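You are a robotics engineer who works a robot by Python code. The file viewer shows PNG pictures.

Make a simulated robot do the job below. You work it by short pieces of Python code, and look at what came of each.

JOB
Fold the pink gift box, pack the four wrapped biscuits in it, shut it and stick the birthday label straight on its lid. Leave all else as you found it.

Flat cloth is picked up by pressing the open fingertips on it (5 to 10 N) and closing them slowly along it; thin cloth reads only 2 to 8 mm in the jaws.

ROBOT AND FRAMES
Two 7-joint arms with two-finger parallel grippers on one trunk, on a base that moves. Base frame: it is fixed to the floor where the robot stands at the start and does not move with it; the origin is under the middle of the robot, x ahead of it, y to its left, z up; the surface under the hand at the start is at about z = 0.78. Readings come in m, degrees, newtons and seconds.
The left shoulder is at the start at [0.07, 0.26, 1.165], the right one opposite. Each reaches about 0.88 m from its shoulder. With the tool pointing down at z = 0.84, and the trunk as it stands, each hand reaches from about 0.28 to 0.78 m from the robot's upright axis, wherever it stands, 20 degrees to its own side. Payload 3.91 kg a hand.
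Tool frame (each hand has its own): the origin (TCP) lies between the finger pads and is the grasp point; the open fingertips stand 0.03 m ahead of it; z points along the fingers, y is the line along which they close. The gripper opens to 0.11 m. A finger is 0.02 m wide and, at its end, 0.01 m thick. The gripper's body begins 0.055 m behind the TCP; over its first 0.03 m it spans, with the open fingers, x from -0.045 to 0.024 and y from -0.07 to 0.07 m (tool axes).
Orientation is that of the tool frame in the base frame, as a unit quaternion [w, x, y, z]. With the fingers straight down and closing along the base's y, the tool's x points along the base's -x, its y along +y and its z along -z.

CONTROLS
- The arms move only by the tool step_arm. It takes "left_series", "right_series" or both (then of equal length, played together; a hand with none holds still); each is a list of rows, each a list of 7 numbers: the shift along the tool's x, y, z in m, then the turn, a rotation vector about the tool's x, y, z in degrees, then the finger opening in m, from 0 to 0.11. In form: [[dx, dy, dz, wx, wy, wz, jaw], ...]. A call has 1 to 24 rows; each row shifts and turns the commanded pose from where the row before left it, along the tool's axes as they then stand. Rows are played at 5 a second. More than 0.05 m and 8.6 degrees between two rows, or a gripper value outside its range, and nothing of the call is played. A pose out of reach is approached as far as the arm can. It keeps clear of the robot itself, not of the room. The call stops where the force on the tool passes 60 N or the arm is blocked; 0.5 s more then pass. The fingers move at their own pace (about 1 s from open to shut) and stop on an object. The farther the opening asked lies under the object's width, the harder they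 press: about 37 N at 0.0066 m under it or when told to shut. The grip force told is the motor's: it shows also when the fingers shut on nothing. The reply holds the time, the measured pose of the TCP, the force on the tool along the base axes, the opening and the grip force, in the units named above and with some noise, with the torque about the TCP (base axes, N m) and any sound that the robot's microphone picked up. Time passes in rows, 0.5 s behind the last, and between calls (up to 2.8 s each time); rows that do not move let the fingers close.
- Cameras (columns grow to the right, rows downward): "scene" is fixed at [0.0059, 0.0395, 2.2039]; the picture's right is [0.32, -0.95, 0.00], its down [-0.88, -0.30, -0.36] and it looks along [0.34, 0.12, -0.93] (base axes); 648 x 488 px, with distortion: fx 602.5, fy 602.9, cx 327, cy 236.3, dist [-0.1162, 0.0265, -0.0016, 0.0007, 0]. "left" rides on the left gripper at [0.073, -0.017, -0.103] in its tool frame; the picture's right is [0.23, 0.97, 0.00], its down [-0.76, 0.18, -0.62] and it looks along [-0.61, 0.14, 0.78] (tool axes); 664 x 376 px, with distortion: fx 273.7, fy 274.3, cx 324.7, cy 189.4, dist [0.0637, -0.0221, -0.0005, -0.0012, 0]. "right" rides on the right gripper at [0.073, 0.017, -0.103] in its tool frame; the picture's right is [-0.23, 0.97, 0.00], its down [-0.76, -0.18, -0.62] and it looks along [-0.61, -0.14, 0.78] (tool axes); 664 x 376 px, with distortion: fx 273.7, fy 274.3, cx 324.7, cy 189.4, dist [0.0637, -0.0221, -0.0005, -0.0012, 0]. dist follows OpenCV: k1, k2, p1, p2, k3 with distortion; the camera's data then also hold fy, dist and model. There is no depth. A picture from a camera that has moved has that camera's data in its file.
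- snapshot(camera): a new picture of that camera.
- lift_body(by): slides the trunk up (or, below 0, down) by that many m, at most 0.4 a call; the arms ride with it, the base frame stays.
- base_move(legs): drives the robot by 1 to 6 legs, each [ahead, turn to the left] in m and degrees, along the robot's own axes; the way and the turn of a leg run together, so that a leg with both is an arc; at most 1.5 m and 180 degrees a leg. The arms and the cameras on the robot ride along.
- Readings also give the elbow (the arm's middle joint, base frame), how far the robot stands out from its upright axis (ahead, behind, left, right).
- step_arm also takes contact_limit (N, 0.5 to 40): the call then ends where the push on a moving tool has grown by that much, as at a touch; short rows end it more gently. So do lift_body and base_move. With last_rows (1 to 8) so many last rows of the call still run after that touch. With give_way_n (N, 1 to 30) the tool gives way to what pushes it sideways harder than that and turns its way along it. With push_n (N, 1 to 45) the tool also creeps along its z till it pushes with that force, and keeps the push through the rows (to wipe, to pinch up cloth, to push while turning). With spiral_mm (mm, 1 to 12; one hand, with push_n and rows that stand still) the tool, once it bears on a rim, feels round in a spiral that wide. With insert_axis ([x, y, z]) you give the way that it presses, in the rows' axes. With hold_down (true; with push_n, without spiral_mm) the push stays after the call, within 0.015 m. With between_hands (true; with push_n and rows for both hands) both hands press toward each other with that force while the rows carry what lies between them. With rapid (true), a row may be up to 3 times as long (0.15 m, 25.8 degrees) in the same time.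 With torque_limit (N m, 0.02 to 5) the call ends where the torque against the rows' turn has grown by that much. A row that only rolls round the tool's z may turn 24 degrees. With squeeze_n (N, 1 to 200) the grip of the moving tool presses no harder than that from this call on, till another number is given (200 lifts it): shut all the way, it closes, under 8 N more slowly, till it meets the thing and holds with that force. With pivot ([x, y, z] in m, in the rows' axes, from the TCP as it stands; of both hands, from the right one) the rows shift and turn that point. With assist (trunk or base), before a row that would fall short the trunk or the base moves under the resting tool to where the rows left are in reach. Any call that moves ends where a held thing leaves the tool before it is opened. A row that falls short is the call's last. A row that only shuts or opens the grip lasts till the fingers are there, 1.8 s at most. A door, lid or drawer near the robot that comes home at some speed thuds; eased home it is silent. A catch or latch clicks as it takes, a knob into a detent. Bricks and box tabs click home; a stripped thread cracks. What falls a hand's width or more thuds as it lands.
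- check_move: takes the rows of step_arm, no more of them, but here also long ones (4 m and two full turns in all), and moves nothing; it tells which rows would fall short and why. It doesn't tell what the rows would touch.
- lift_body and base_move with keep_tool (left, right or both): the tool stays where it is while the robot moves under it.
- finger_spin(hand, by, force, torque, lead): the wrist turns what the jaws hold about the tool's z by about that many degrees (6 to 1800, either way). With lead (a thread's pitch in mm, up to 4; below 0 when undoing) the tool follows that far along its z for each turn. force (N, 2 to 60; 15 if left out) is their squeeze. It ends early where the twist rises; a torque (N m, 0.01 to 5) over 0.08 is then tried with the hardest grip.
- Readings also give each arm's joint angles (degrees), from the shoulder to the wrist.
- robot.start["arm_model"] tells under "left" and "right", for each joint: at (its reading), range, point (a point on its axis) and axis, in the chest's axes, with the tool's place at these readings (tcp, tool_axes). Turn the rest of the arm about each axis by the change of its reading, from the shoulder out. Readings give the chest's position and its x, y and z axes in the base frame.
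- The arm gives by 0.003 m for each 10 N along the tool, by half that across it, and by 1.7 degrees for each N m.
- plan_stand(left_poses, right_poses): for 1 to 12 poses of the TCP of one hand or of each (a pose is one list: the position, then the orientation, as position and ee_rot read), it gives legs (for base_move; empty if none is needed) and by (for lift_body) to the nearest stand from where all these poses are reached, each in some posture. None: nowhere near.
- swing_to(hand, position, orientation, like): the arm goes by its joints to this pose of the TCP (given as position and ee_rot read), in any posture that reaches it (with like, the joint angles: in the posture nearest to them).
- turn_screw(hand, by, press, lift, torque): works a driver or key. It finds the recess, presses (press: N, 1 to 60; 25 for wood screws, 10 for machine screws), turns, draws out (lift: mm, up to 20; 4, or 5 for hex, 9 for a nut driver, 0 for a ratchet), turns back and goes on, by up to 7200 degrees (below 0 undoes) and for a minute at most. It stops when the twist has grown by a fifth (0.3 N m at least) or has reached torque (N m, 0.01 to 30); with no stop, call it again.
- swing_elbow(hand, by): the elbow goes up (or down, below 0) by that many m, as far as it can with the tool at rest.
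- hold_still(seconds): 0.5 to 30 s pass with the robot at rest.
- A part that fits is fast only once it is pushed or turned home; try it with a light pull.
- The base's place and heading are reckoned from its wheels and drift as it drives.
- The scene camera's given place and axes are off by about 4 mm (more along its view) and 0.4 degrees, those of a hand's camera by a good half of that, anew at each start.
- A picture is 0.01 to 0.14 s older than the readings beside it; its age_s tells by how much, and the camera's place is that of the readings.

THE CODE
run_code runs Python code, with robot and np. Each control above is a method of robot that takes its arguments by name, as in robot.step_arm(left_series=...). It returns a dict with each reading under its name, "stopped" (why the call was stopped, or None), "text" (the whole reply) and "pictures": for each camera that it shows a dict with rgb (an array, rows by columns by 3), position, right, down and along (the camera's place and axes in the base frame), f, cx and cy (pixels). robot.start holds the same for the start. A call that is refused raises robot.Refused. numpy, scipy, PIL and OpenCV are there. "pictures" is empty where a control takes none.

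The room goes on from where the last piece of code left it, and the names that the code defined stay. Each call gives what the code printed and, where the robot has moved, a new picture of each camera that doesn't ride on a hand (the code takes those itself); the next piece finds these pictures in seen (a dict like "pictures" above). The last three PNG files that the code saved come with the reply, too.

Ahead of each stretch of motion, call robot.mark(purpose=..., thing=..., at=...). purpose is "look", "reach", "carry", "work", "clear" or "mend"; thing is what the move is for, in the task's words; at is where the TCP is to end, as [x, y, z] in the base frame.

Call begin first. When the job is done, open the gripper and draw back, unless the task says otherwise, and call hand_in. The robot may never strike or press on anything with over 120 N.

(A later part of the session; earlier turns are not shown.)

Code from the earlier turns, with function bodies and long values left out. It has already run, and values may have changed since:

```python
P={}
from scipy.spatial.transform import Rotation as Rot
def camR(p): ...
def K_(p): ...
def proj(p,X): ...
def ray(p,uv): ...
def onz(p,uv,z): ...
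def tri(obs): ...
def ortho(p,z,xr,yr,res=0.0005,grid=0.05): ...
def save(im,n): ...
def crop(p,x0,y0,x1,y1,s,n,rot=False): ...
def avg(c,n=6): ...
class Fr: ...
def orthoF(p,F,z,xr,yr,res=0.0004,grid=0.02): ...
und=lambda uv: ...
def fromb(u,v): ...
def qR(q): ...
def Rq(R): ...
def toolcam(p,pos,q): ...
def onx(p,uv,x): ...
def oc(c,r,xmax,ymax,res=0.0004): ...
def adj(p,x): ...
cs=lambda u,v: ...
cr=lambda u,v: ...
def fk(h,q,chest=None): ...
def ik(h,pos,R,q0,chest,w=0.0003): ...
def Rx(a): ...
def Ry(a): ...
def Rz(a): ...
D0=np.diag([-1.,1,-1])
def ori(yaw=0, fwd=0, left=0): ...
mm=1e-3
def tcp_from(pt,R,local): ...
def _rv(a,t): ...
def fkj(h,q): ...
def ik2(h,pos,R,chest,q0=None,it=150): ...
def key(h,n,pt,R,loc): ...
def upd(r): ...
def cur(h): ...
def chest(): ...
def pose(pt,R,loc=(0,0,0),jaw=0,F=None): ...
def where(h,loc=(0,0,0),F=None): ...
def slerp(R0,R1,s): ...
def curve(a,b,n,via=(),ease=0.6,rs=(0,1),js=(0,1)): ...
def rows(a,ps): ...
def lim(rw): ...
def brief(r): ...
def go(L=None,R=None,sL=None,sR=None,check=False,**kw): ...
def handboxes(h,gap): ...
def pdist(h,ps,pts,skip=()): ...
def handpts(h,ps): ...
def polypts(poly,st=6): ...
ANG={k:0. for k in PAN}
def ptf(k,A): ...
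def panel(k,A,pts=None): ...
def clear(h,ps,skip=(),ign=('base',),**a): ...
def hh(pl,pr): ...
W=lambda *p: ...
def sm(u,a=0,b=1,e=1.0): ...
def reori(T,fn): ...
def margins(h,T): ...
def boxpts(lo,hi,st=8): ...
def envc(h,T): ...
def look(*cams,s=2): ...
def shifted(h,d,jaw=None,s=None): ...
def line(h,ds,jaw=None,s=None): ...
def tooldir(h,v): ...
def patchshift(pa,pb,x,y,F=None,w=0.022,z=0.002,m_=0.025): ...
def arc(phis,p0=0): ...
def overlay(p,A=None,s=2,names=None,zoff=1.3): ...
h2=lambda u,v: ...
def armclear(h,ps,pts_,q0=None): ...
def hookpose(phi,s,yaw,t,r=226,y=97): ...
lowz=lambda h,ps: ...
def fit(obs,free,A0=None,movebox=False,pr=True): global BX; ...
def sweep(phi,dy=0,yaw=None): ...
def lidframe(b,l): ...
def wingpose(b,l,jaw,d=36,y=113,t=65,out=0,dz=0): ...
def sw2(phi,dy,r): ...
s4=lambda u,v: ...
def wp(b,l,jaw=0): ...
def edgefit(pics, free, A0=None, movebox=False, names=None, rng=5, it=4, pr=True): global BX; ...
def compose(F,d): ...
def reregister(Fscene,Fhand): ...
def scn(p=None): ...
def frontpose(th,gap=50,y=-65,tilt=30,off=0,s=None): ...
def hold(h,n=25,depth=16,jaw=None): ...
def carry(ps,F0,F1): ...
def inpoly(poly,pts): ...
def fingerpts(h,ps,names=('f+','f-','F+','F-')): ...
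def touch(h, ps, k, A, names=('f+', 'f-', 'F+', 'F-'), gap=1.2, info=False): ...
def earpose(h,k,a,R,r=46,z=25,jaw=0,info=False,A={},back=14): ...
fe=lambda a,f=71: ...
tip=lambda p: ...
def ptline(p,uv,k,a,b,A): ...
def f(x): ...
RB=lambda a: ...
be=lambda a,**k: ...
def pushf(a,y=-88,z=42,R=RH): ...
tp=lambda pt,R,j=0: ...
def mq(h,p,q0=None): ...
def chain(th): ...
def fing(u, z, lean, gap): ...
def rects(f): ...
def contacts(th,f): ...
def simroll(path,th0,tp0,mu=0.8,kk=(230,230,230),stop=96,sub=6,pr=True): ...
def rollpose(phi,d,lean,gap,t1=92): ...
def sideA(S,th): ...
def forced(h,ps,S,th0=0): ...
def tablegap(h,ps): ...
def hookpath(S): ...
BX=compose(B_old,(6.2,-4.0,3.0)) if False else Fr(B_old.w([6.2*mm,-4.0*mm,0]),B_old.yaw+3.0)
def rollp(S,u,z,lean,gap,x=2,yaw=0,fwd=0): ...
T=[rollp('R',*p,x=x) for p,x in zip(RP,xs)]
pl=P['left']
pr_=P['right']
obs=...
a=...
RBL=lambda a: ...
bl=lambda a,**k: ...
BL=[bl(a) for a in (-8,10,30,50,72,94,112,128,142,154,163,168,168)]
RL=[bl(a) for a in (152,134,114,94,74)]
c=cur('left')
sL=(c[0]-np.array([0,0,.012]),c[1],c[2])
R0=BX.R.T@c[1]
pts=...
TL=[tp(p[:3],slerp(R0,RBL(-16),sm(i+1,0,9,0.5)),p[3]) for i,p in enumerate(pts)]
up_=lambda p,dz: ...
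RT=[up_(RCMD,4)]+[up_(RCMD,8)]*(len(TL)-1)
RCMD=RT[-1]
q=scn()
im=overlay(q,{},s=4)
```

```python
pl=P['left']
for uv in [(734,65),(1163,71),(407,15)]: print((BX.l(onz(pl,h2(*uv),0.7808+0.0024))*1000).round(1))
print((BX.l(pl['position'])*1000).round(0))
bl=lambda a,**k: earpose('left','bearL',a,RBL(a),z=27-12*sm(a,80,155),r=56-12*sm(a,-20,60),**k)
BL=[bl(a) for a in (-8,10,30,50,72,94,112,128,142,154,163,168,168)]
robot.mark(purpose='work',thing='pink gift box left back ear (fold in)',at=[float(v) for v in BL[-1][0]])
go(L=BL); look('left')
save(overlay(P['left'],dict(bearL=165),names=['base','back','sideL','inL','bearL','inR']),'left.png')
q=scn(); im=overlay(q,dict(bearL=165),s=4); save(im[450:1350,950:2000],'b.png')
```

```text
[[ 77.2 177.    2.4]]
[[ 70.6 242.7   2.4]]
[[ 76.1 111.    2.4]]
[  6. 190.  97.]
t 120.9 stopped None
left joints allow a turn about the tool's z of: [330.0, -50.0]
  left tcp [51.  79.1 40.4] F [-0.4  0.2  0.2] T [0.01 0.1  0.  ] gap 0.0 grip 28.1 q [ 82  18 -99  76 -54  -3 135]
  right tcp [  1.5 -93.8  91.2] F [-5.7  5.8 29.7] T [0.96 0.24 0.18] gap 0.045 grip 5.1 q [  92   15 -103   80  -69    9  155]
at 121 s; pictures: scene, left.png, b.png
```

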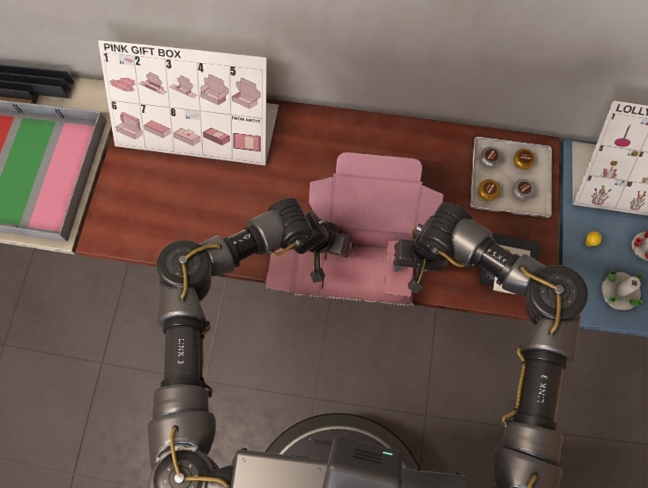

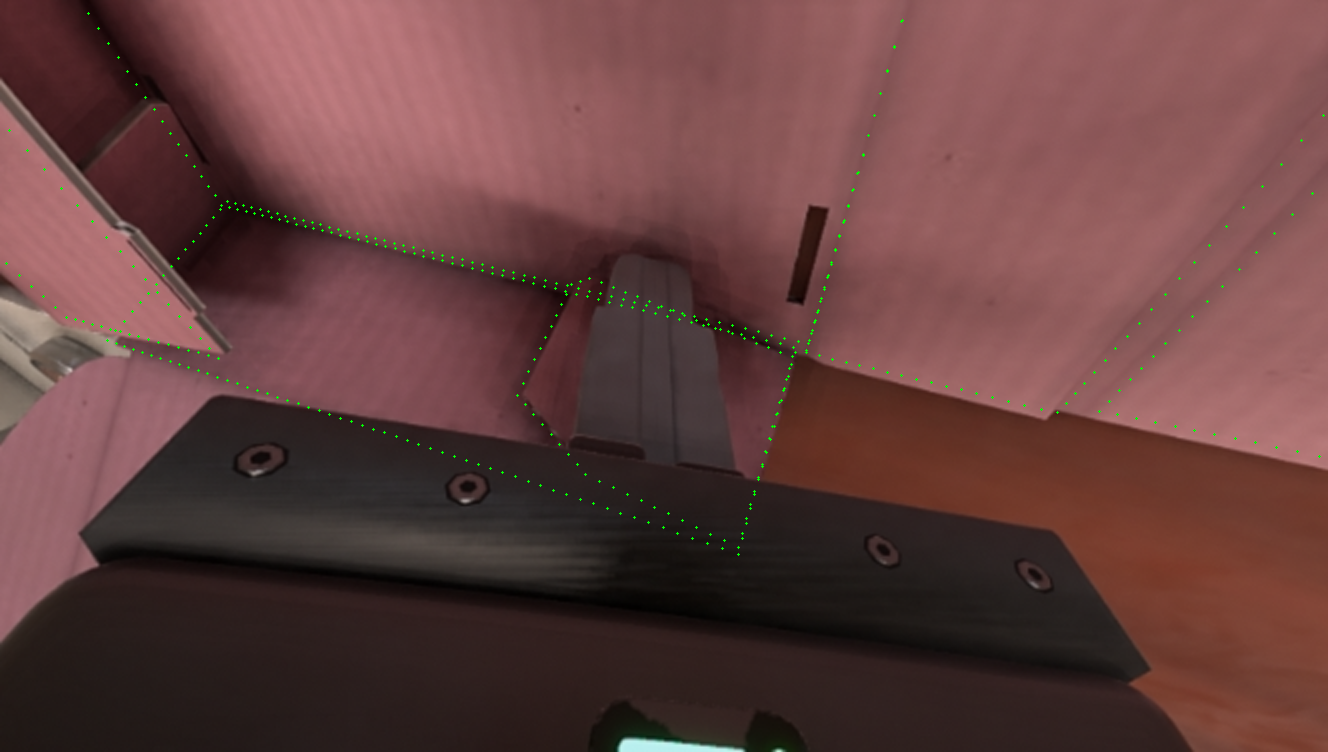

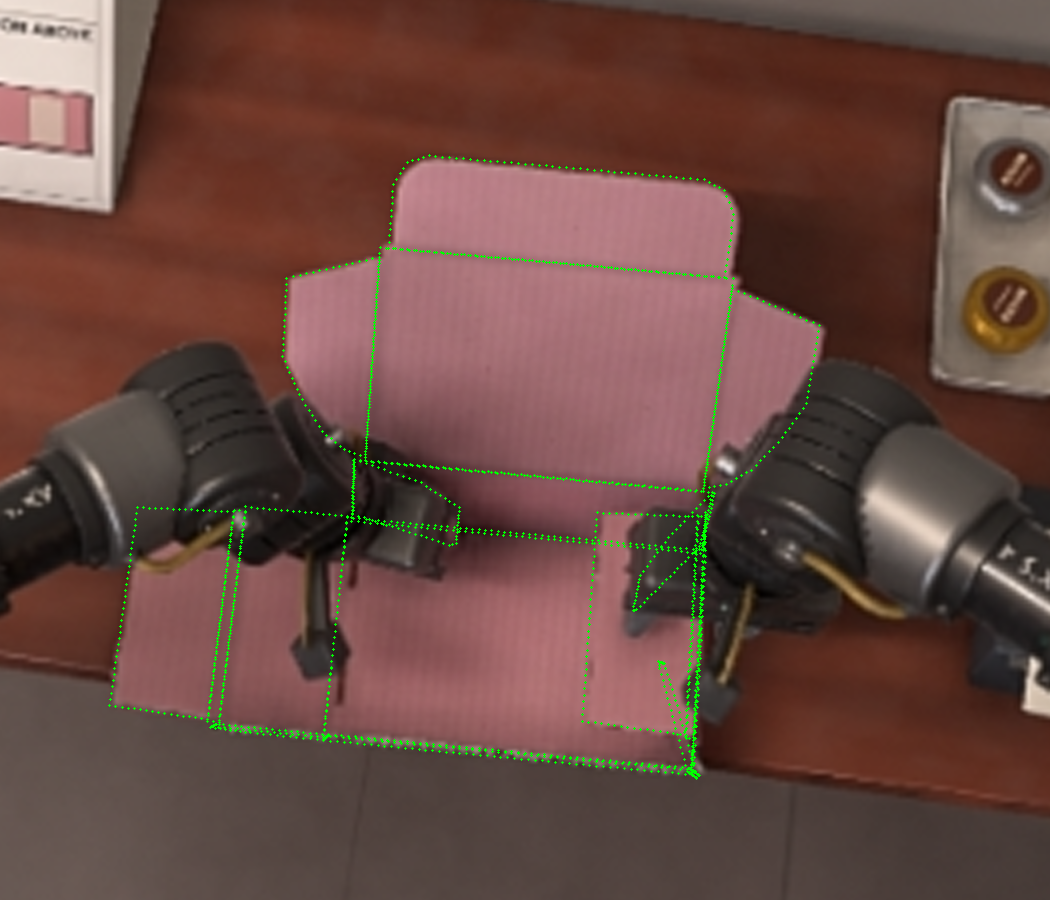

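```python
ANG['bearL']=80.
RFL=lambda a: ori(-52-28*sm(a,0,160,0.3),24-16*sm(a,10,110),-12)
fl=lambda a,**k: earpose('left','fearL',a,RFL(a),z=28-13*sm(a,85,155),r=53-9*sm(a,0,60),**k)
FL=[fl(a) for a in (6,26,48,70,92,112,128,142,154,163,168,168)]
RL=[bl(a) for a in (152,134,114,94,74)]
Ra=RBL(74); Rb=RFL(0)
pts=[(14,158,29),(-20,184,30),(-56,200,30),(-86,198,30),(-103,182,29),(-104,164,28)]
TF=[tp(p,slerp(Ra,Rb,sm(i+1,0,6,0.2))) for i,p in enumerate(pts)]
for p in TF+FL: print(tip(p),lowz('left',p),clear('left',p),hh(p,cur('right')))
T=RL+TF+FL
print(envc('left',T),margins('left',T))
r=go(L=T,check=True)
for pt in ([0,112,85],[0,109,59]): print(mq('left',tp(pt,ori(-90,0,0),88)),hh(tp(pt,ori(-90,0,0),88),cur('right')),clear('left',tp(pt,ori(-90,0,0),88),fearL=82))
```

```text
[ 14. 158.  29.] 24.3 [(23.5, 'f+', 'sideL'), (24.3, 'f+', 'topL')] (np.float64(149.0), 'body')
[-20. 184.  30.] 25.5 [(24.6, 'f+', 'inL'), (26.0, 'f-', 'topL')] (np.float64(170.9), 'body')
[-56. 200.  30.] 25.9 [(21.4, 'f-', 'fearL'), (24.9, 'f+', 'inL')] (np.float64(192.3), 'body')
[-86. 198.  30.] 25.6 [(9.4, 'f-', 'fearL'), (33.5, 'f+', 'inL')] (np.float64(205.8), 'body')
[-103.  182.   29.] 23.9 [(11.7, 'f+', 'fearL'), (39.7, 'f+', 'sideL')] (np.float64(208.6), 'body')
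[-104.  164.   28.] 22.2 [(12.0, 'f+', 'fearL'), (39.7, 'f+', 'sideL')] (np.float64(203.3), 'body')
[-87. 163.  28.] 22.0 [(-2.5, 'f+', 'fearL'), (29.4, 'f+', 'sideL')] (np.float64(192.6), 'body')
[-68. 160.  28.] 22.4 [(-3.4, 'f-', 'fearL'), (23.3, 'f-', 'sideL')] (np.float64(181.0), 'body')
[-51. 148.  28.] 23.5 [(7.6, 'F-', 'fearL'), (22.6, 'f-', 'sideL')] (np.float64(163.9), 'body')
[-38. 136.  28.] 24.3 [(22.2, 'F-', 'fearL'), (23.4, 'f-', 'sideL')] (np.float64(148.2), 'body')
[-31. 121.  28.] 24.5 [(23.8, 'f-', 'sideL'), (29.0, 'f+', 'bearL')] (np.float64(133.9), 'body')
[-27. 106.  24.] 20.7 [(19.7, 'f-', 'sideL'), (31.1, 'f+', 'bearL')] (np.float64(121.6), 'body')
[-29.  93.  19.] 16.2 [(18.2, 'f+', 'sideL'), (31.8, 'F-', 'front')] (np.float64(112.5), 'body')
[-34.  82.  16.] 12.8 [(22.5, 'f+', 'sideL'), (26.0, 'F-', 'front')] (np.float64(105.0), 'body')
[-42.  75.  14.] 11.2 [(18.8, 'F-', 'front'), (28.6, 'F-', 'fearL')] (np.float64(99.5), 'body')
[-49.  70.  14.] 10.8 [(11.9, 'F-', 'front'), (26.7, 'F-', 'fearL')] (np.float64(96.3), 'body')
[-53.  68.  14.] 10.7 [(8.4, 'f-', 'front'), (26.2, 'F-', 'fearL')] (np.float64(95.2), 'body')
[-53.  68.  14.] 10.7 [(8.4, 'f-', 'front'), (26.2, 'F-', 'fearL')] (np.float64(95.2), 'body')
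(233.6, 'card', 4) ([31, 32, 32, 32, 31, 32, 32, 28, 20, 16, 16, 19, 24, 30, 30, 30, 30, 30, 30, 30, 30, 30, 30], array([  93.,   15., -114.,   99.,  -54.,   -8.,   94.]))
left_series 23 (np.float64(0.0432), np.float64(7.39))
every row is in reach
(23, array([ 105.,    7., -123.,   82.,  -61.,   19.,   76.])) (np.float64(106.5), 'body') [(15.5, 'f-', 'fearL'), (16.8, 'f+', 'bearL')]
(23, array([ 102.,    6., -123.,   80.,  -61.,   17.,   76.])) (np.float64(102.6), 'body') [(-3.9, 'f-', 'fearL'), (-3.0, 'f+', 'bearL')]
at 121 s; pictures: scene
```

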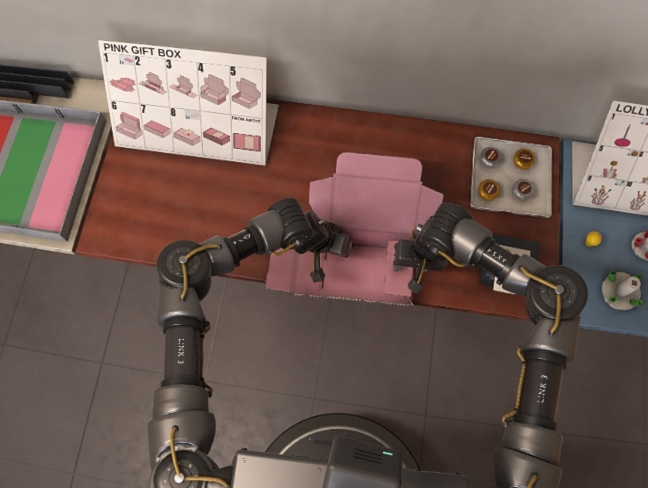

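```python
robot.mark(purpose='work',thing='pink gift box left front ear (fold in)',at=[float(v) for v in FL[-1][0]])
go(L=T); look('left')
save(overlay(P['left'],dict(fearL=165),names=['base','front','sideL','inL','bearL','fearL']),'left.png')
q=scn(); im=overlay(q,dict(fearL=165),s=4); save(im[450:1350,950:2000],'b.png')
```

```text
t 125.8 stopped None
left joints allow a turn about the tool's z of: [280.0, -80.0]
  left tcp [-57.2  74.6  41.8] F [4.4 3.4 0.8] T [-0.01 -0.03 -0.07] gap 0.0 grip 27.5 q [  88   17 -107  100  -60  -11   92]
  right tcp [  2.4 -93.9  91.2] F [-6.6  4.5 28.8] T [0.87 0.18 0.25] gap 0.0445 grip 4.7 q [  93   15 -103   80  -70    9  155]
at 126 s; pictures: scene, left.png, b.png
```

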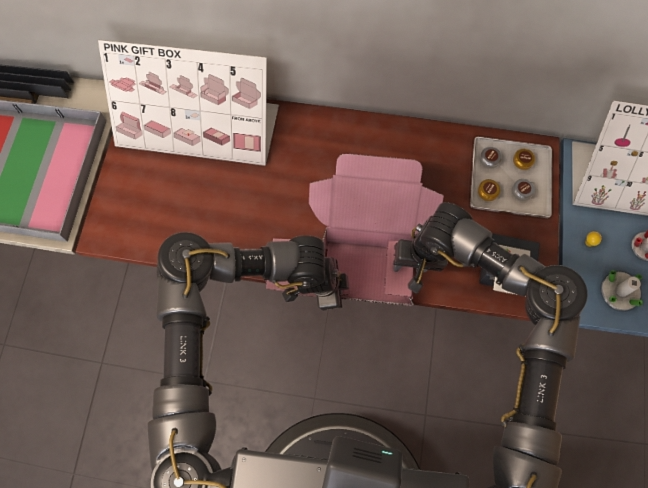

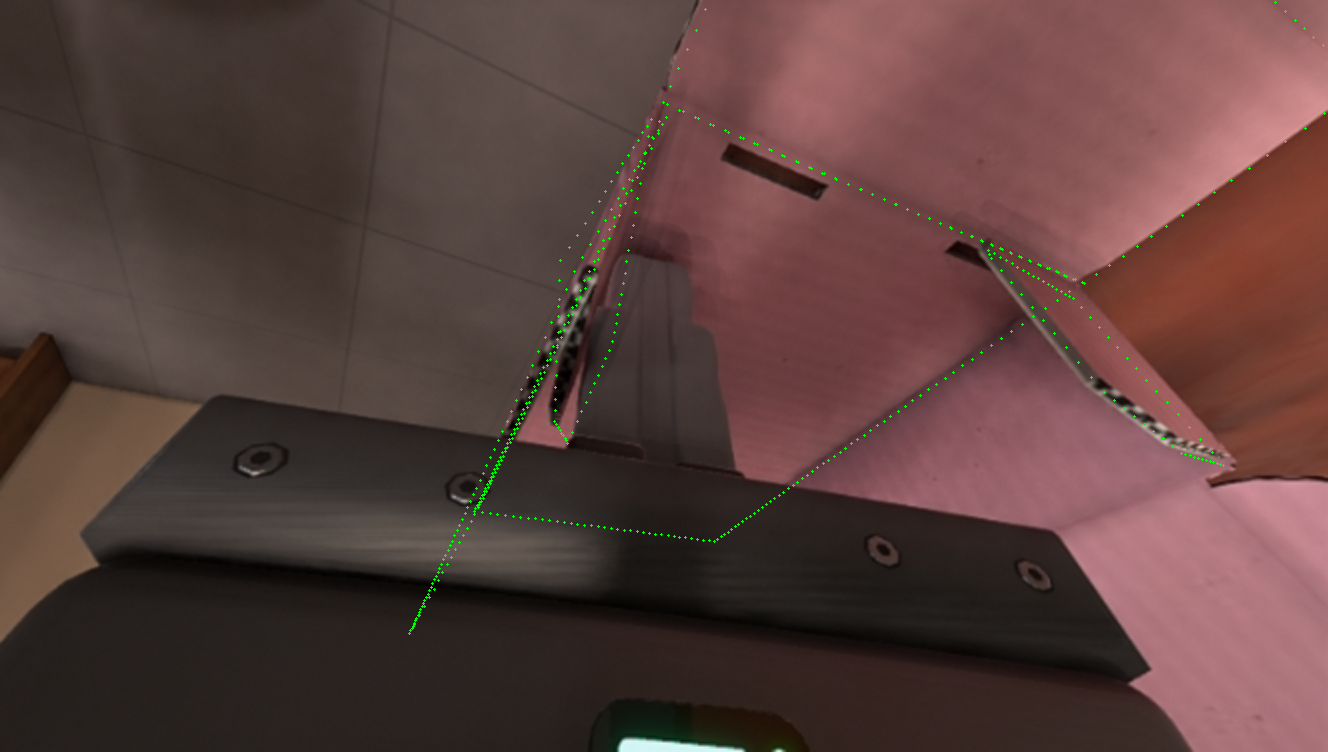

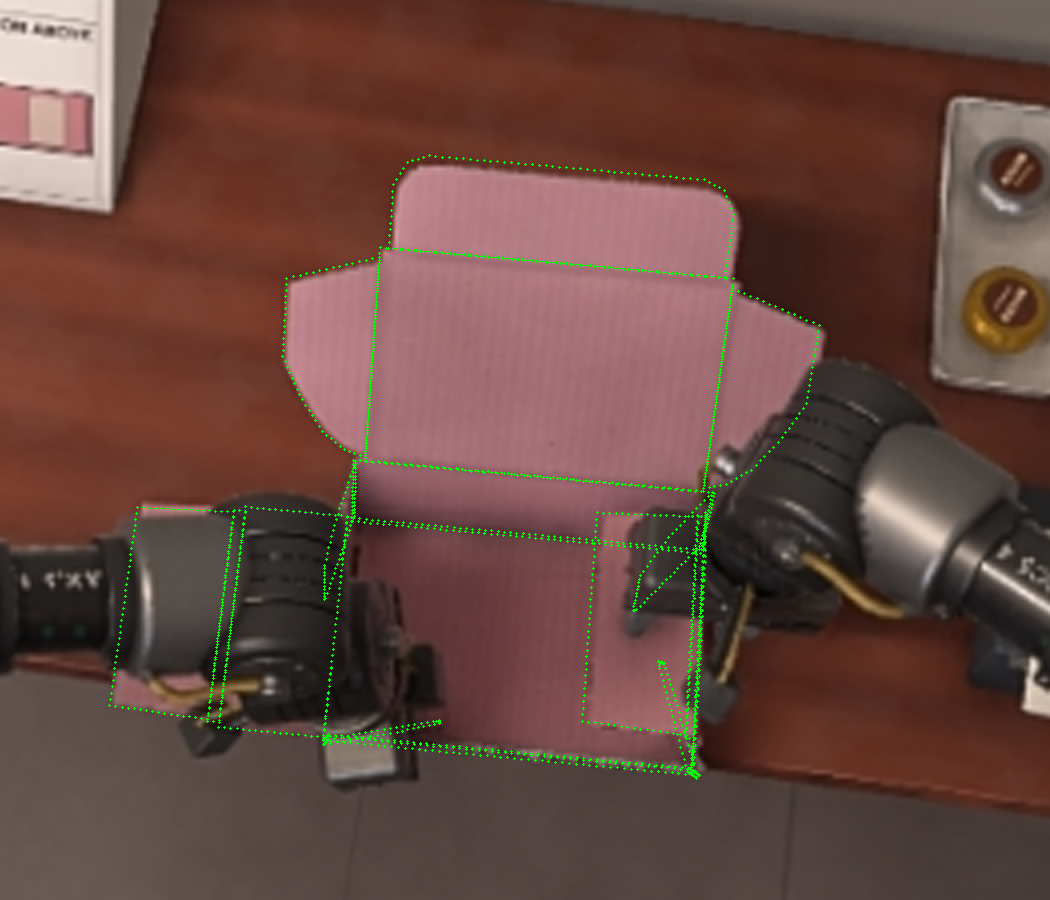

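```python
ANG.update(front=76.,fearL=84.)
RF=[fl(a) for a in (152,134,114,94,78)]
R2=ori(-90,0,0); Ra=RFL(78)
pts=[(-30,137,46,18),(-20,137,68,38),(-9,129,84,58),(-2,119,86,76),(0,115,81,84)]
HV=[tp(p[:3],slerp(Ra,R2,sm(i+1,0,5,0.3)),p[3]) for i,p in enumerate(pts)]
for p in HV: print(tip(p),clear('left',p))
T=RF+HV; r=go(L=T,check=True)
robot.mark(purpose='reach',thing='pink gift box left ears (to draw front and back wall upright)',at=[float(v) for v in HV[-1][0]])
go(L=T); look('left')
save(overlay(P['left'],{},names=['base','front','back','bearL','fearL'],zoff=0),'left.png')
q=scn(); im=overlay(q,{},s=4); save(im[450:1350,950:2000],'b.png')
```

```text
[-30. 137.  46.] [(8.5, 'f-', 'fearL'), (28.6, 'f+', 'bearL')]
[-20. 137.  68.] [(6.6, 'f-', 'fearL'), (20.0, 'f+', 'bearL')]
[ -9. 129.  84.] [(15.5, 'f-', 'fearL'), (23.1, 'f+', 'bearL')]
[ -2. 119.  86.] [(17.5, 'f-', 'fearL'), (19.3, 'f+', 'bearL')]
[ -0. 115.  81.] [(12.8, 'f+', 'bearL'), (13.4, 'f-', 'fearL')]
left_series 10 (np.float64(0.0252), np.float64(7.0))
every row is in reach
t 128.3 stopped None
left joints allow a turn about the tool's z of: [260.0, -100.0]
  left tcp [ -0. 114. 113.] F [-0.3 -0.3  0.6] T [ 0.02 -0.02  0.  ] gap 0.084 grip 0.0 q [  99    9 -112   80  -72   13   71]
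  right tcp [  2.5 -94.1  90.9] F [-4.6  3.2 27.2] T [0.83 0.17 0.2 ] gap 0.0445 grip 3.7 q [  92   15 -104   80  -69    9  155]
at 128 s; pictures: scene, left.png, b.png
```

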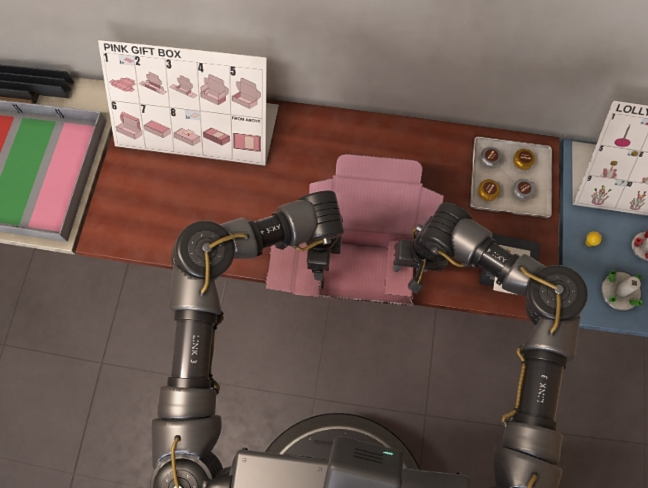

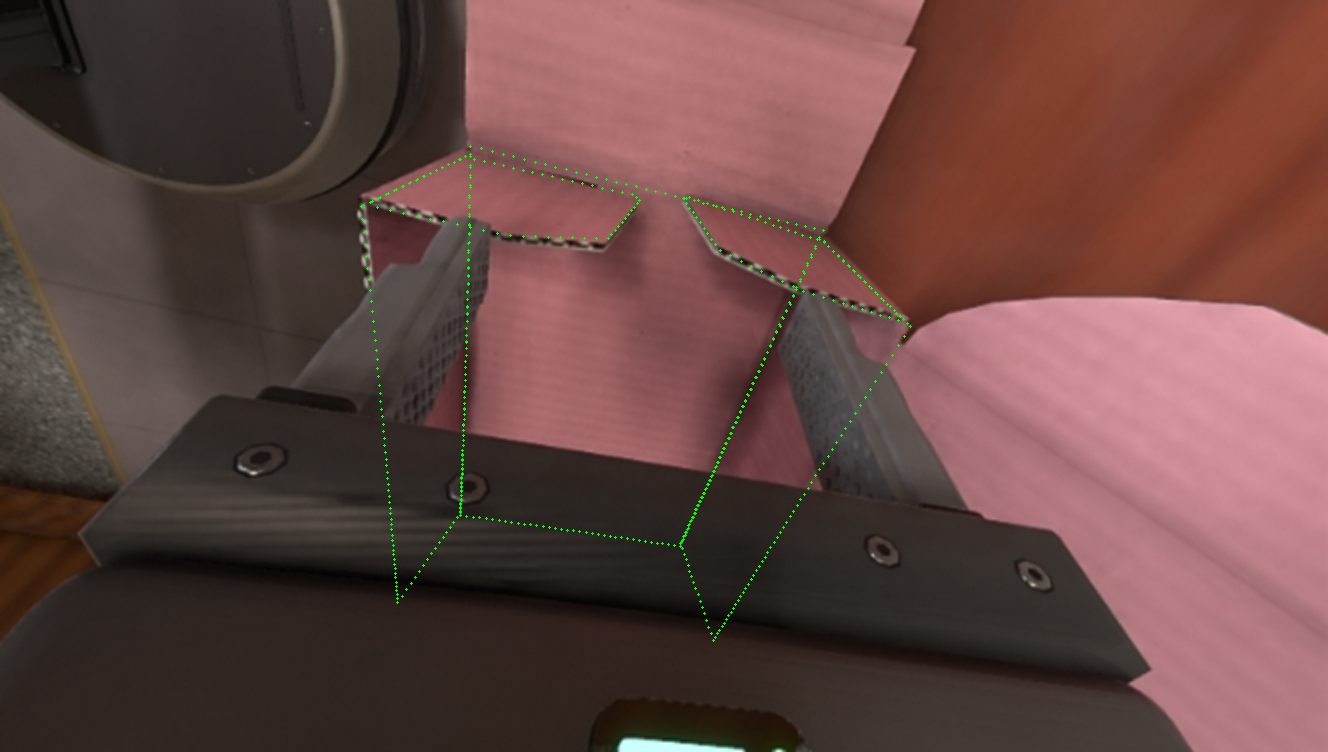

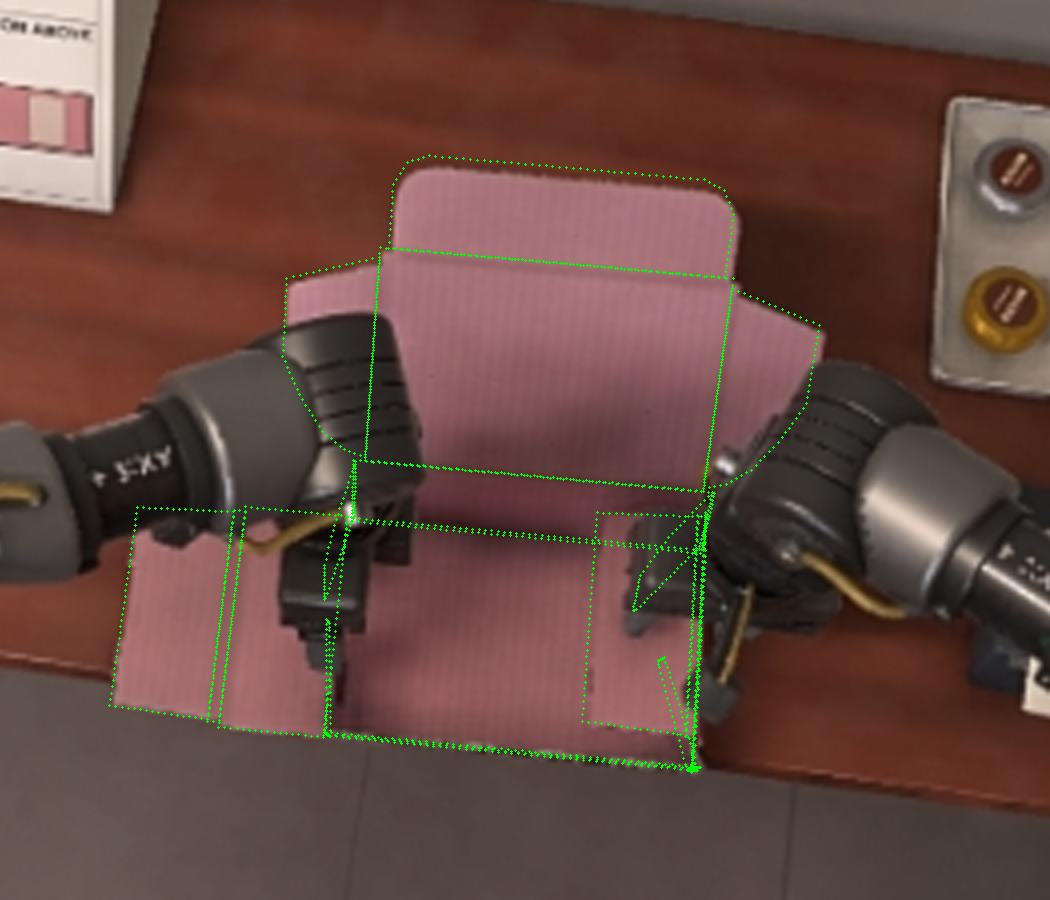

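```python
pl=P['left']
obs=[(pl,h2(795,291),'bearL',(130,152,0)),(pl,h2(716,249),'bearL',(117,177,0)),(pl,h2(684,202),'bearL',(80,177,0)),(pl,h2(907,321),'bearL',(133,110,0)),
     (pl,h2(604,247),'fearL',(-113.5,177,0)),(pl,h2(639,202),'fearL',(-76.5,177,0)),(pl,h2(363,199),'fearL',(-129.5,110,0)),(pl,h2(915,48),'sideL',(73.5,176))]
a,_=fit(obs,['front','back','bearL','fearL'])
a2,d=fit(obs,['front','back','bearL','fearL'],movebox=True)
ANG.update(a)
def ec(k,pt,A): return (BX.l(panel(k,dict(ANG,**A),np.array([pt+(0,)],float)))[0]*1000).round(1)
for w in (ANG['back'],80,84,88,90,92):
    print(round(w),ec('bearL',(130,152),dict(back=w)),ec('fearL',(-126.5,152),dict(front=w)),ec('bearL',(76,173),dict(back=w)))
print(tip(cur('left')),where('left',(0,0,30)))
```

```text
{'front': 74.9, 'back': 75.2, 'bearL': 80.7, 'fearL': 85.2} [] res [ 2.   0.1 -0.2  1.1 -1.6 -1.3 -2.2  0.5 -0.3 -1.6 -0.7  1.6 -0.2  2.6
 -1.8  1.2]
{'front': 74.0, 'back': 76.1, 'bearL': 81.9, 'fearL': 85.8} [ 0.88  1.06 -0.12] res [ 1.7 -0.3 -0.7  1.1 -1.1 -1.1 -1.2 -0.4 -0.1 -1.6  0.4  1.9  0.   0.4
  0.7  0.1]
75 [ 45.8 115.9  67.9] [-41.9 112.6  68. ] [ 12.  119.3  21. ]
80 [ 40.3 115.9  65.5] [-36.4 112.6  65.6] [ 10.5 119.3  15.9]
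84 [ 35.9 115.9  63.1] [-31.9 112.6  63.2] [  9.6 119.3  11.6]
88 [ 31.6 115.9  60.4] [-27.7 112.6  60.5] [  9.  119.3   7.2]
90 [ 29.6 115.9  59. ] [-25.6 112.6  59. ] [  8.8 119.3   5. ]
92 [ 27.6 115.9  57.5] [-23.7 112.6  57.5] [  8.7 119.3   2.8]
[ -0. 114.  83.] [ -0.2 113.9  83. ]
at 128 s; pictures: none, as the robot has not moved
```

```python
def twoear(w,pre,y,g=None):
    b=ec('bearL',(130,152),dict(back=w)); f=ec('fearL',(-126.5,152),dict(front=w))
    return tp([2.3,y,b[2]-pre],R2,(b[0]-f[0]-9) if g is None else g)
LT=[tp([1.5,114.5,75],R2,79),twoear(75,-1,114.5,79),twoear(75,2.5,114.5,79),twoear(75,3.5,114.5,79),twoear(75,3.5,114.5,79)]
LT+=[twoear(w,pre,y) for w,pre,y in ((77.5,4,114),(80.5,4,113),(83.5,4,111.5),(86.5,4.5,110),(89,5,109),(91,7,108))]
for p in LT: print(tip(p),round(p[2]*1000,1))
bk=rollpose(88,39,15,48,t1=87); print(np.round(bk,1))
RB_=rollp('R',*bk,x=2.5)
RT=[RCMD,RCMD]+curve(RCMD,RB_,3,js=(0,0.3))+[RB_]*(len(LT)-5)
r=go(L=LT,R=RT,sR=RCMD,check=True)
robot.mark(purpose='mend',thing='pink gift box front and back wall (hold upright by the left ears, free the right ears)',at=[float(v) for v in LT[-1][0]])
go(L=LT,R=RT,sR=RCMD); RCMD=RB_; LCMD=LT[-1]
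look('left','right')
A=dict(front=90,back=90,bearL=90,fearL=90,sideR=87,topR=44,inR=44,bearR=88,fearR=88)
save(overlay(P['left'],A,names=['base','front','back','bearL','fearL'],zoff=0),'left.png')
save(overlay(P['right'],A,names=['base','front','back','sideR','inR'],zoff=0),'right.png')
q=scn(); im=overlay(q,A,s=4); save(im[450:1350,950:2000],'b.png')
```

```text
[  1. 114.  75.] 79.0
[  2. 114.  69.] 79.0
[  2. 114.  66.] 79.0
[  2. 114.  64.] 79.0
[  2. 114.  64.] 79.0
[  2. 114.  63.] 73.3
[  2. 113.  61.] 66.5
[  2. 111.  59.] 59.9
[  2. 110.  57.] 53.5
[  2. 109.  55.] 48.3
[  2. 108.  51.] 44.2
[72. 75. 15. 48.]
left_series 11 (np.float64(0.0082), np.float64(0.26))
right_series 11 (np.float64(0.0093), np.float64(3.38))
every row is in reach
t 130.9 stopped None
left joints allow a turn about the tool's z of: [260.0, -100.0] | right joints allow a turn about the tool's z of: [20.0, -350.0]
  left tcp [  4.1 108.3  86.5] F [ 0.2  1.4 19.6] T [ 0.09 -0.01  0.04] gap 0.0425 grip 0.1 q [  97    8 -113   77  -71   11   70]
  right tcp [   3.7 -102.9  100.9] F [0.9 0.6 1.7] T [ 0.02 -0.01  0.  ] gap 0.0476 grip 0.3 q [  92   20 -100   83  -67   10  154]
at 131 s; pictures: scene, left.png, right.png, b.png
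```

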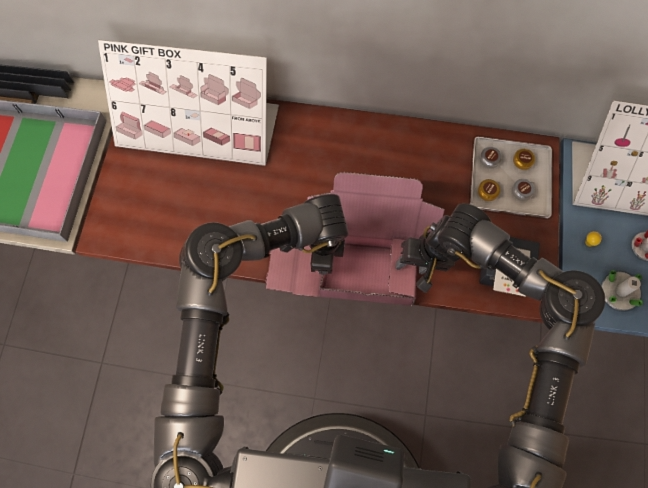

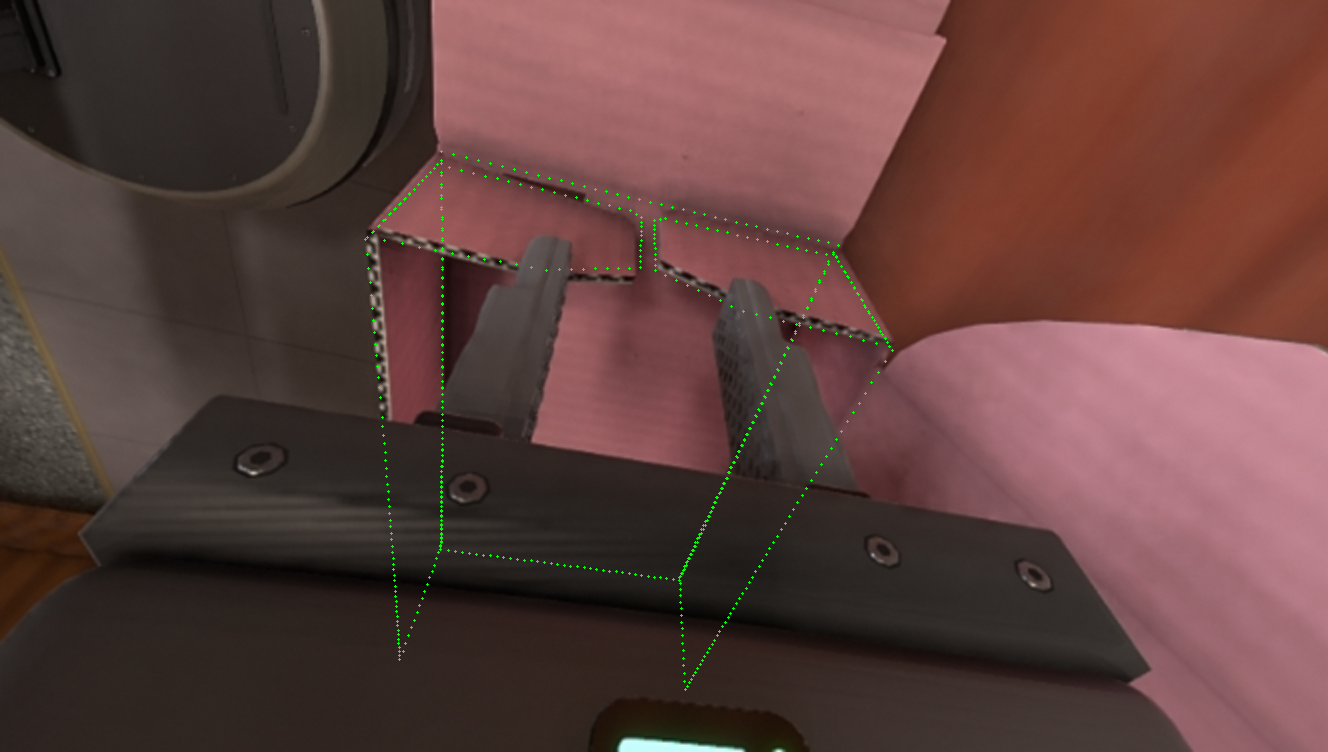

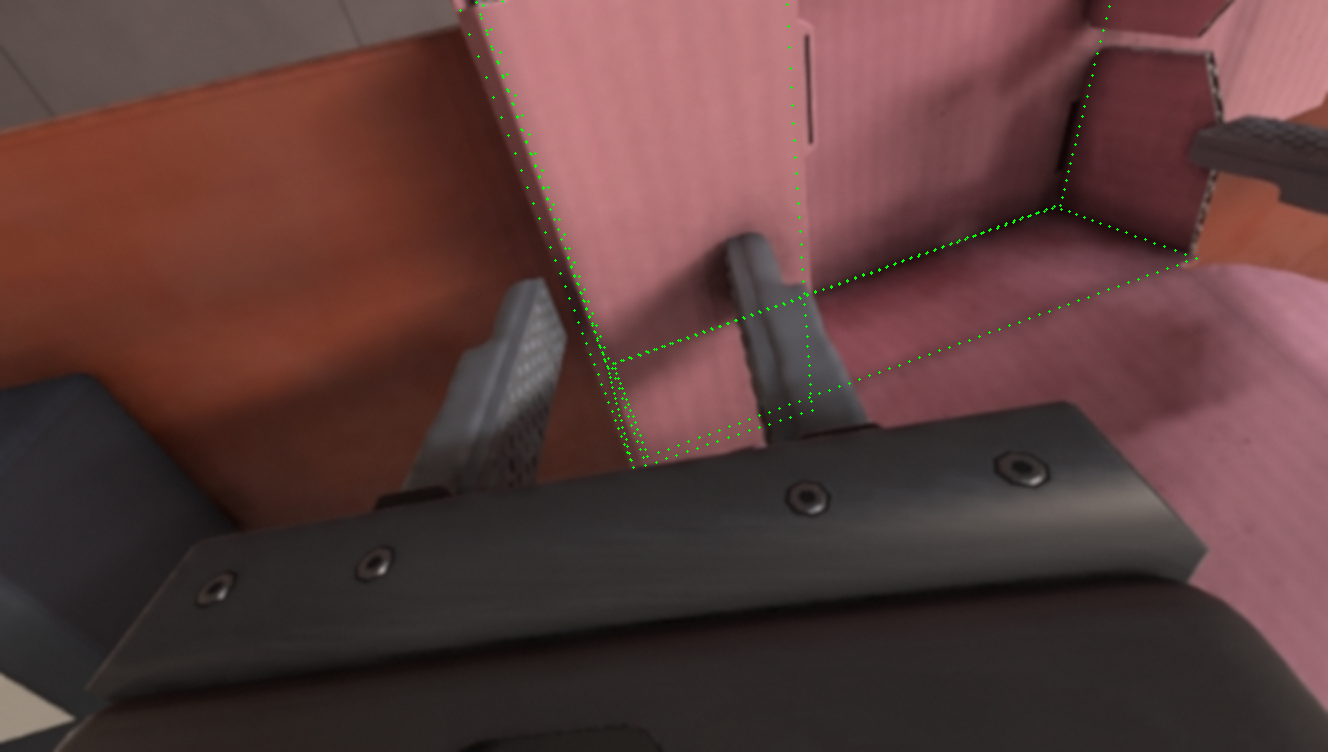

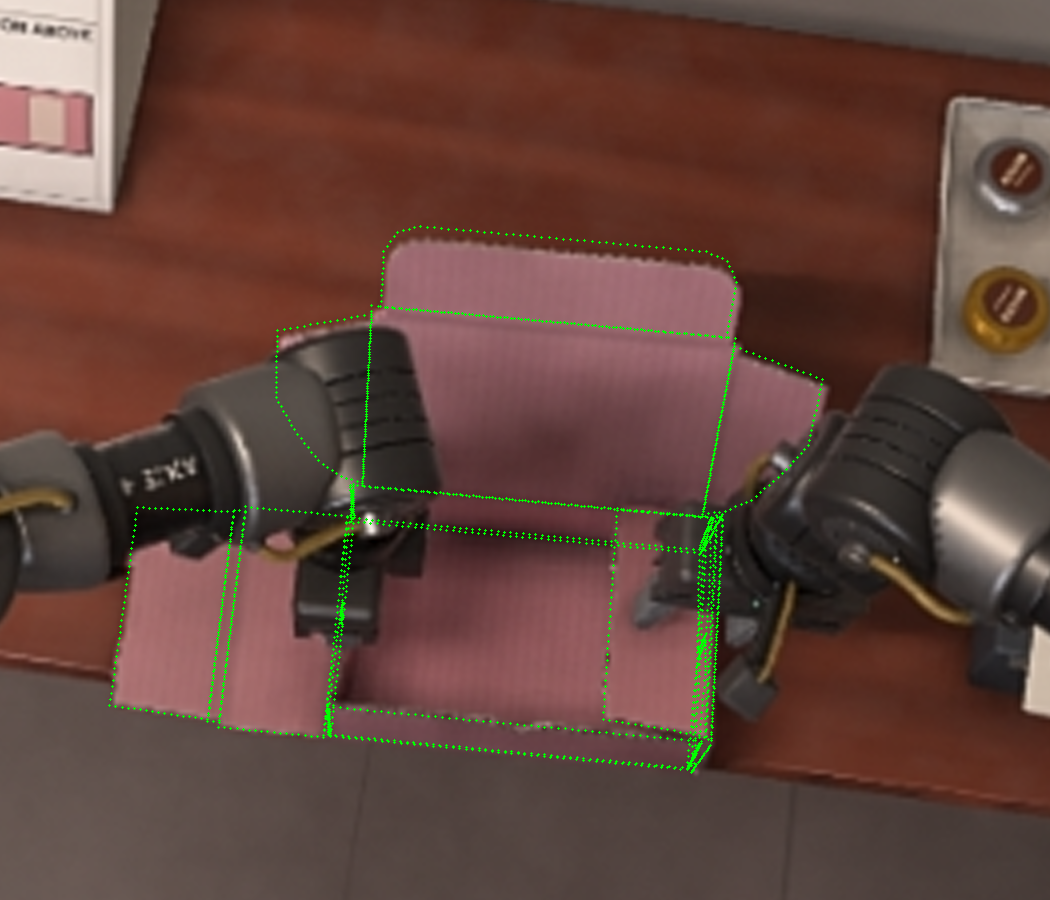

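```python
ANG.update(front=90.,back=90.,bearL=90.,fearL=90.,bearR=88.,fearR=88.,lid=-24.)
def rp2(phi,d,lean,uo,t1=89):
    p=rollpose(phi,d,lean,0,t1=t1); p[3]=(uo-p[0])/np.cos(np.radians(lean)); return p
RP=[rp2(102,39,13,119),rp2(115,39,11,118),rp2(127,39,9,116.5),rp2(138,40,7,115.5),rp2(148,42,5,114.5),rp2(157,45,3,114)]
RP[0][3]=48
for p in RP: print(np.round(p,1))
T=[rollp('R',*p,x=2.5) for p in RP]
robot.mark(purpose='work',thing='pink gift box right inner wall (roll in over the ears)',at=[float(v) for v in rollp('R',104,12,0,8)[0]])
r=go(R=T,sR=RCMD,contact_limit=16); print(BX.l(T[-1][0])*1000)
look('right')
A=dict(sideR=89,topR=80,inR=77)
save(overlay(P['right'],A,names=['base','front','back','sideR','inR']),'right.png')
q=scn(); im=overlay(q,A,s=4); save(im[450:1350,950:2000],'b.png')
```

```text
[69.2 63.4 13.  48. ]
[71.2 54.3 11.  47.7]
[74.7 46.5  9.  42.4]
[78.5 39.4  7.  37.3]
[82.5 32.7  5.  32.1]
[86.9 26.1  3.  27.2]
t 133.2 stopped None
right joints allow a turn about the tool's z of: [20.0, -350.0]
  left tcp [  4.  108.   86.6] F [-0.6  0.2 19.6] T [0.04 0.01 0.02] gap 0.0432 grip 0.0 q [  97    8 -112   77  -71   11   70]
  right tcp [   2.6 -101.5   59.3] F [ 0.7 -1.2  4.1] T [-0.02 -0.01  0.02] gap 0.0274 grip 2.1 q [  90   11 -106   76  -72    5  155]
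[   2.5        -102.01181792   55.33219587]
at 133 s; pictures: scene, right.png, b.png
```

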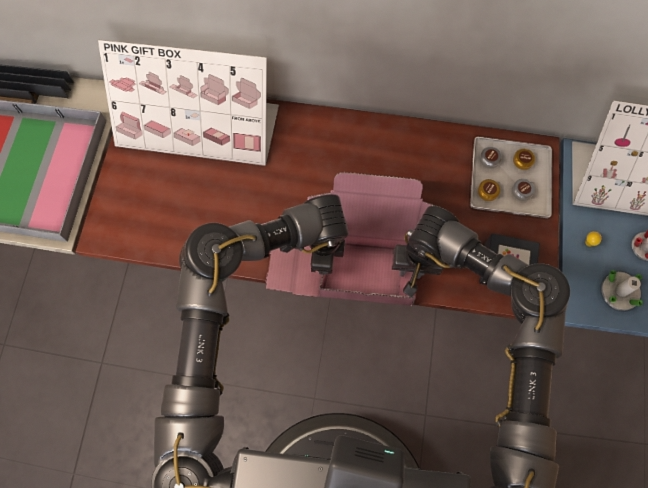

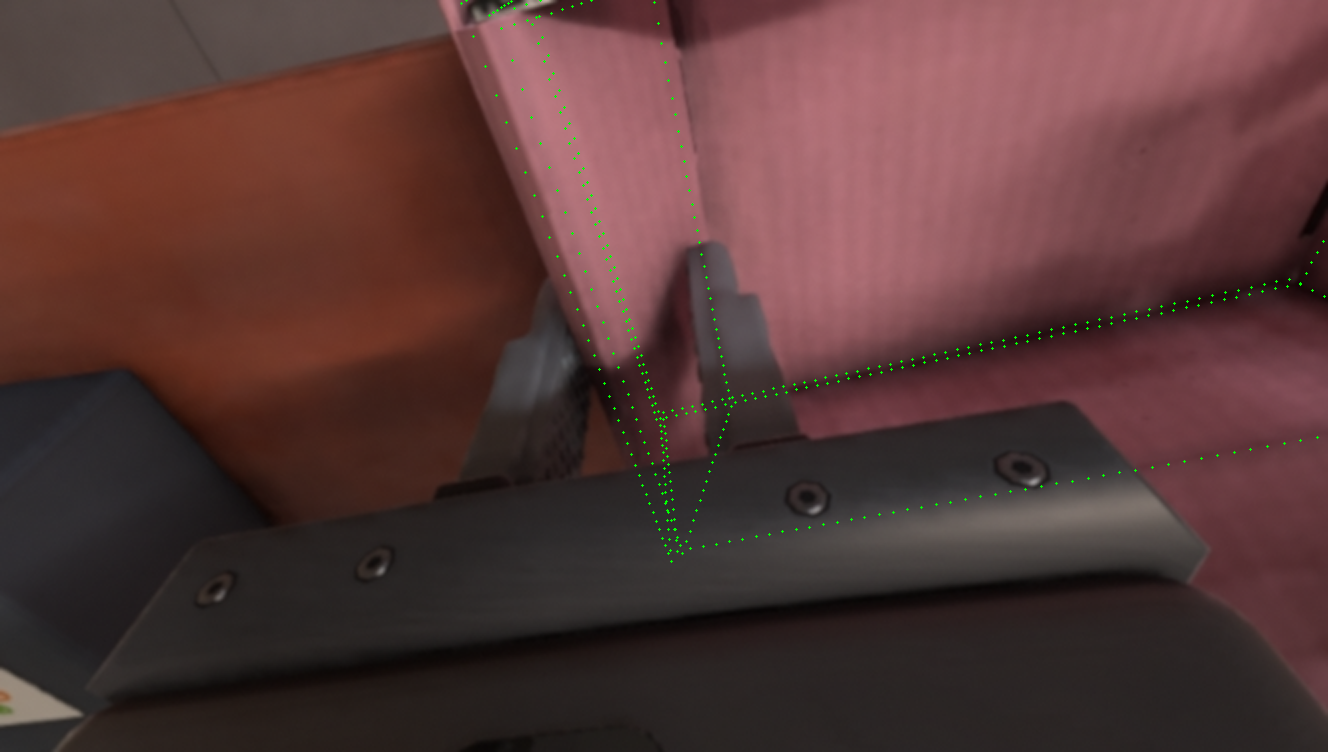

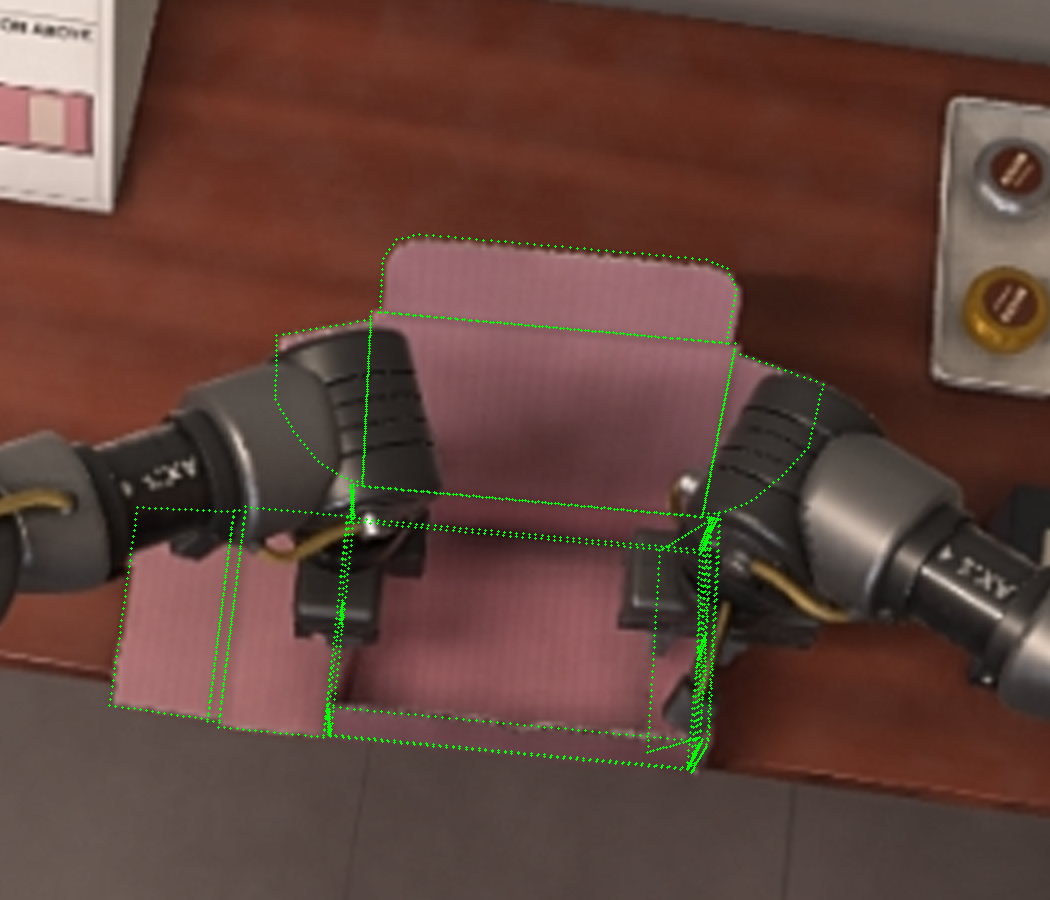

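```python
RCMD=T[-1]
T=[rollp('R',*p,x=2.5) for p in ([92,21.5,2,21.8],[97,17.5,1,16.6],[101.5,14,0,12],[104.8,11,0,8],[106.6,8,0,4.5],[106.6,7,0,4.5],[106.6,7,0,4.5])]
r=go(R=T,sR=RCMD); RCMD=T[-1]; print(r['text'])
look('right')
A=dict(sideR=90,topR=90,inR=90)
save(overlay(P['right'],A,names=['base','front','back','sideR','inR']),'a.png')
```

```text
t 134.7 stopped None
right joints allow a turn about the tool's z of: [20.0, -340.0]
  left tcp [  3.2 108.2  86.7] F [ 3.4  0.8 19.1] T [ 0.06 -0.05  0.03] gap 0.0429 grip 0.2 q [  97    8 -113   77  -70   11   70]
  right tcp [   2.6 -108.2   50.1] F [-1.4 -6.4 24.5] T [-0.13  0.03  0.08] gap 0.0087 grip 22.8 q [  90   10 -108   74  -73    4  154]
t: 134.7
left_position: [0.4326, 0.1972, 0.8675]
left_ee_rot: [-0.001, 0.627, 0.779, 0.003]
left_wrist_force: [3.2, 1.5, 19.1]
left_ft_torque: [0.07, -0.04, 0.03]
left_finger_gap: 0.0429
left_finger_force: 0.2
left_joint angles: [96.6, 8.0, -112.6, 77.0, -70.5, 11.1, 70.3]
left_elbow: [0.2689, 0.3486, 1.2026]
right_position: [0.4783, -0.0143, 0.8309]
right_ee_rot: [0.005, -0.106, 0.994, 0.002]
right_wrist_force: [0.0, -6.6, 24.5]
right_ft_torque: [-0.13, 0.0, 0.08]
right_finger_gap: 0.0087
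right_finger_force: 22.8
right_joint angles: [89.8, 10.1, -107.5, 74.2, -72.8, 4.1, 154.4]
right_elbow: [0.3877, -0.22, 1.1601]
right joints allow a turn about the tool's z of: [20.0, -340.0]
trunk travel left (down, up): [-0.68, 0.26]
robot x, y, heading: [-0.112, -0.021, 11.8]
stands out: [0.633, 0.284, 0.361, 0.375]
chest position: [-0.1153, -0.0222, 1.171]
chest axes: [[0.9791, 0.2033, 0.0039], [-0.2033, 0.9791, 0.0007], [-0.0036, -0.0014, 1.0]]
at 135 s; pictures: scene, right.png, a.png
```

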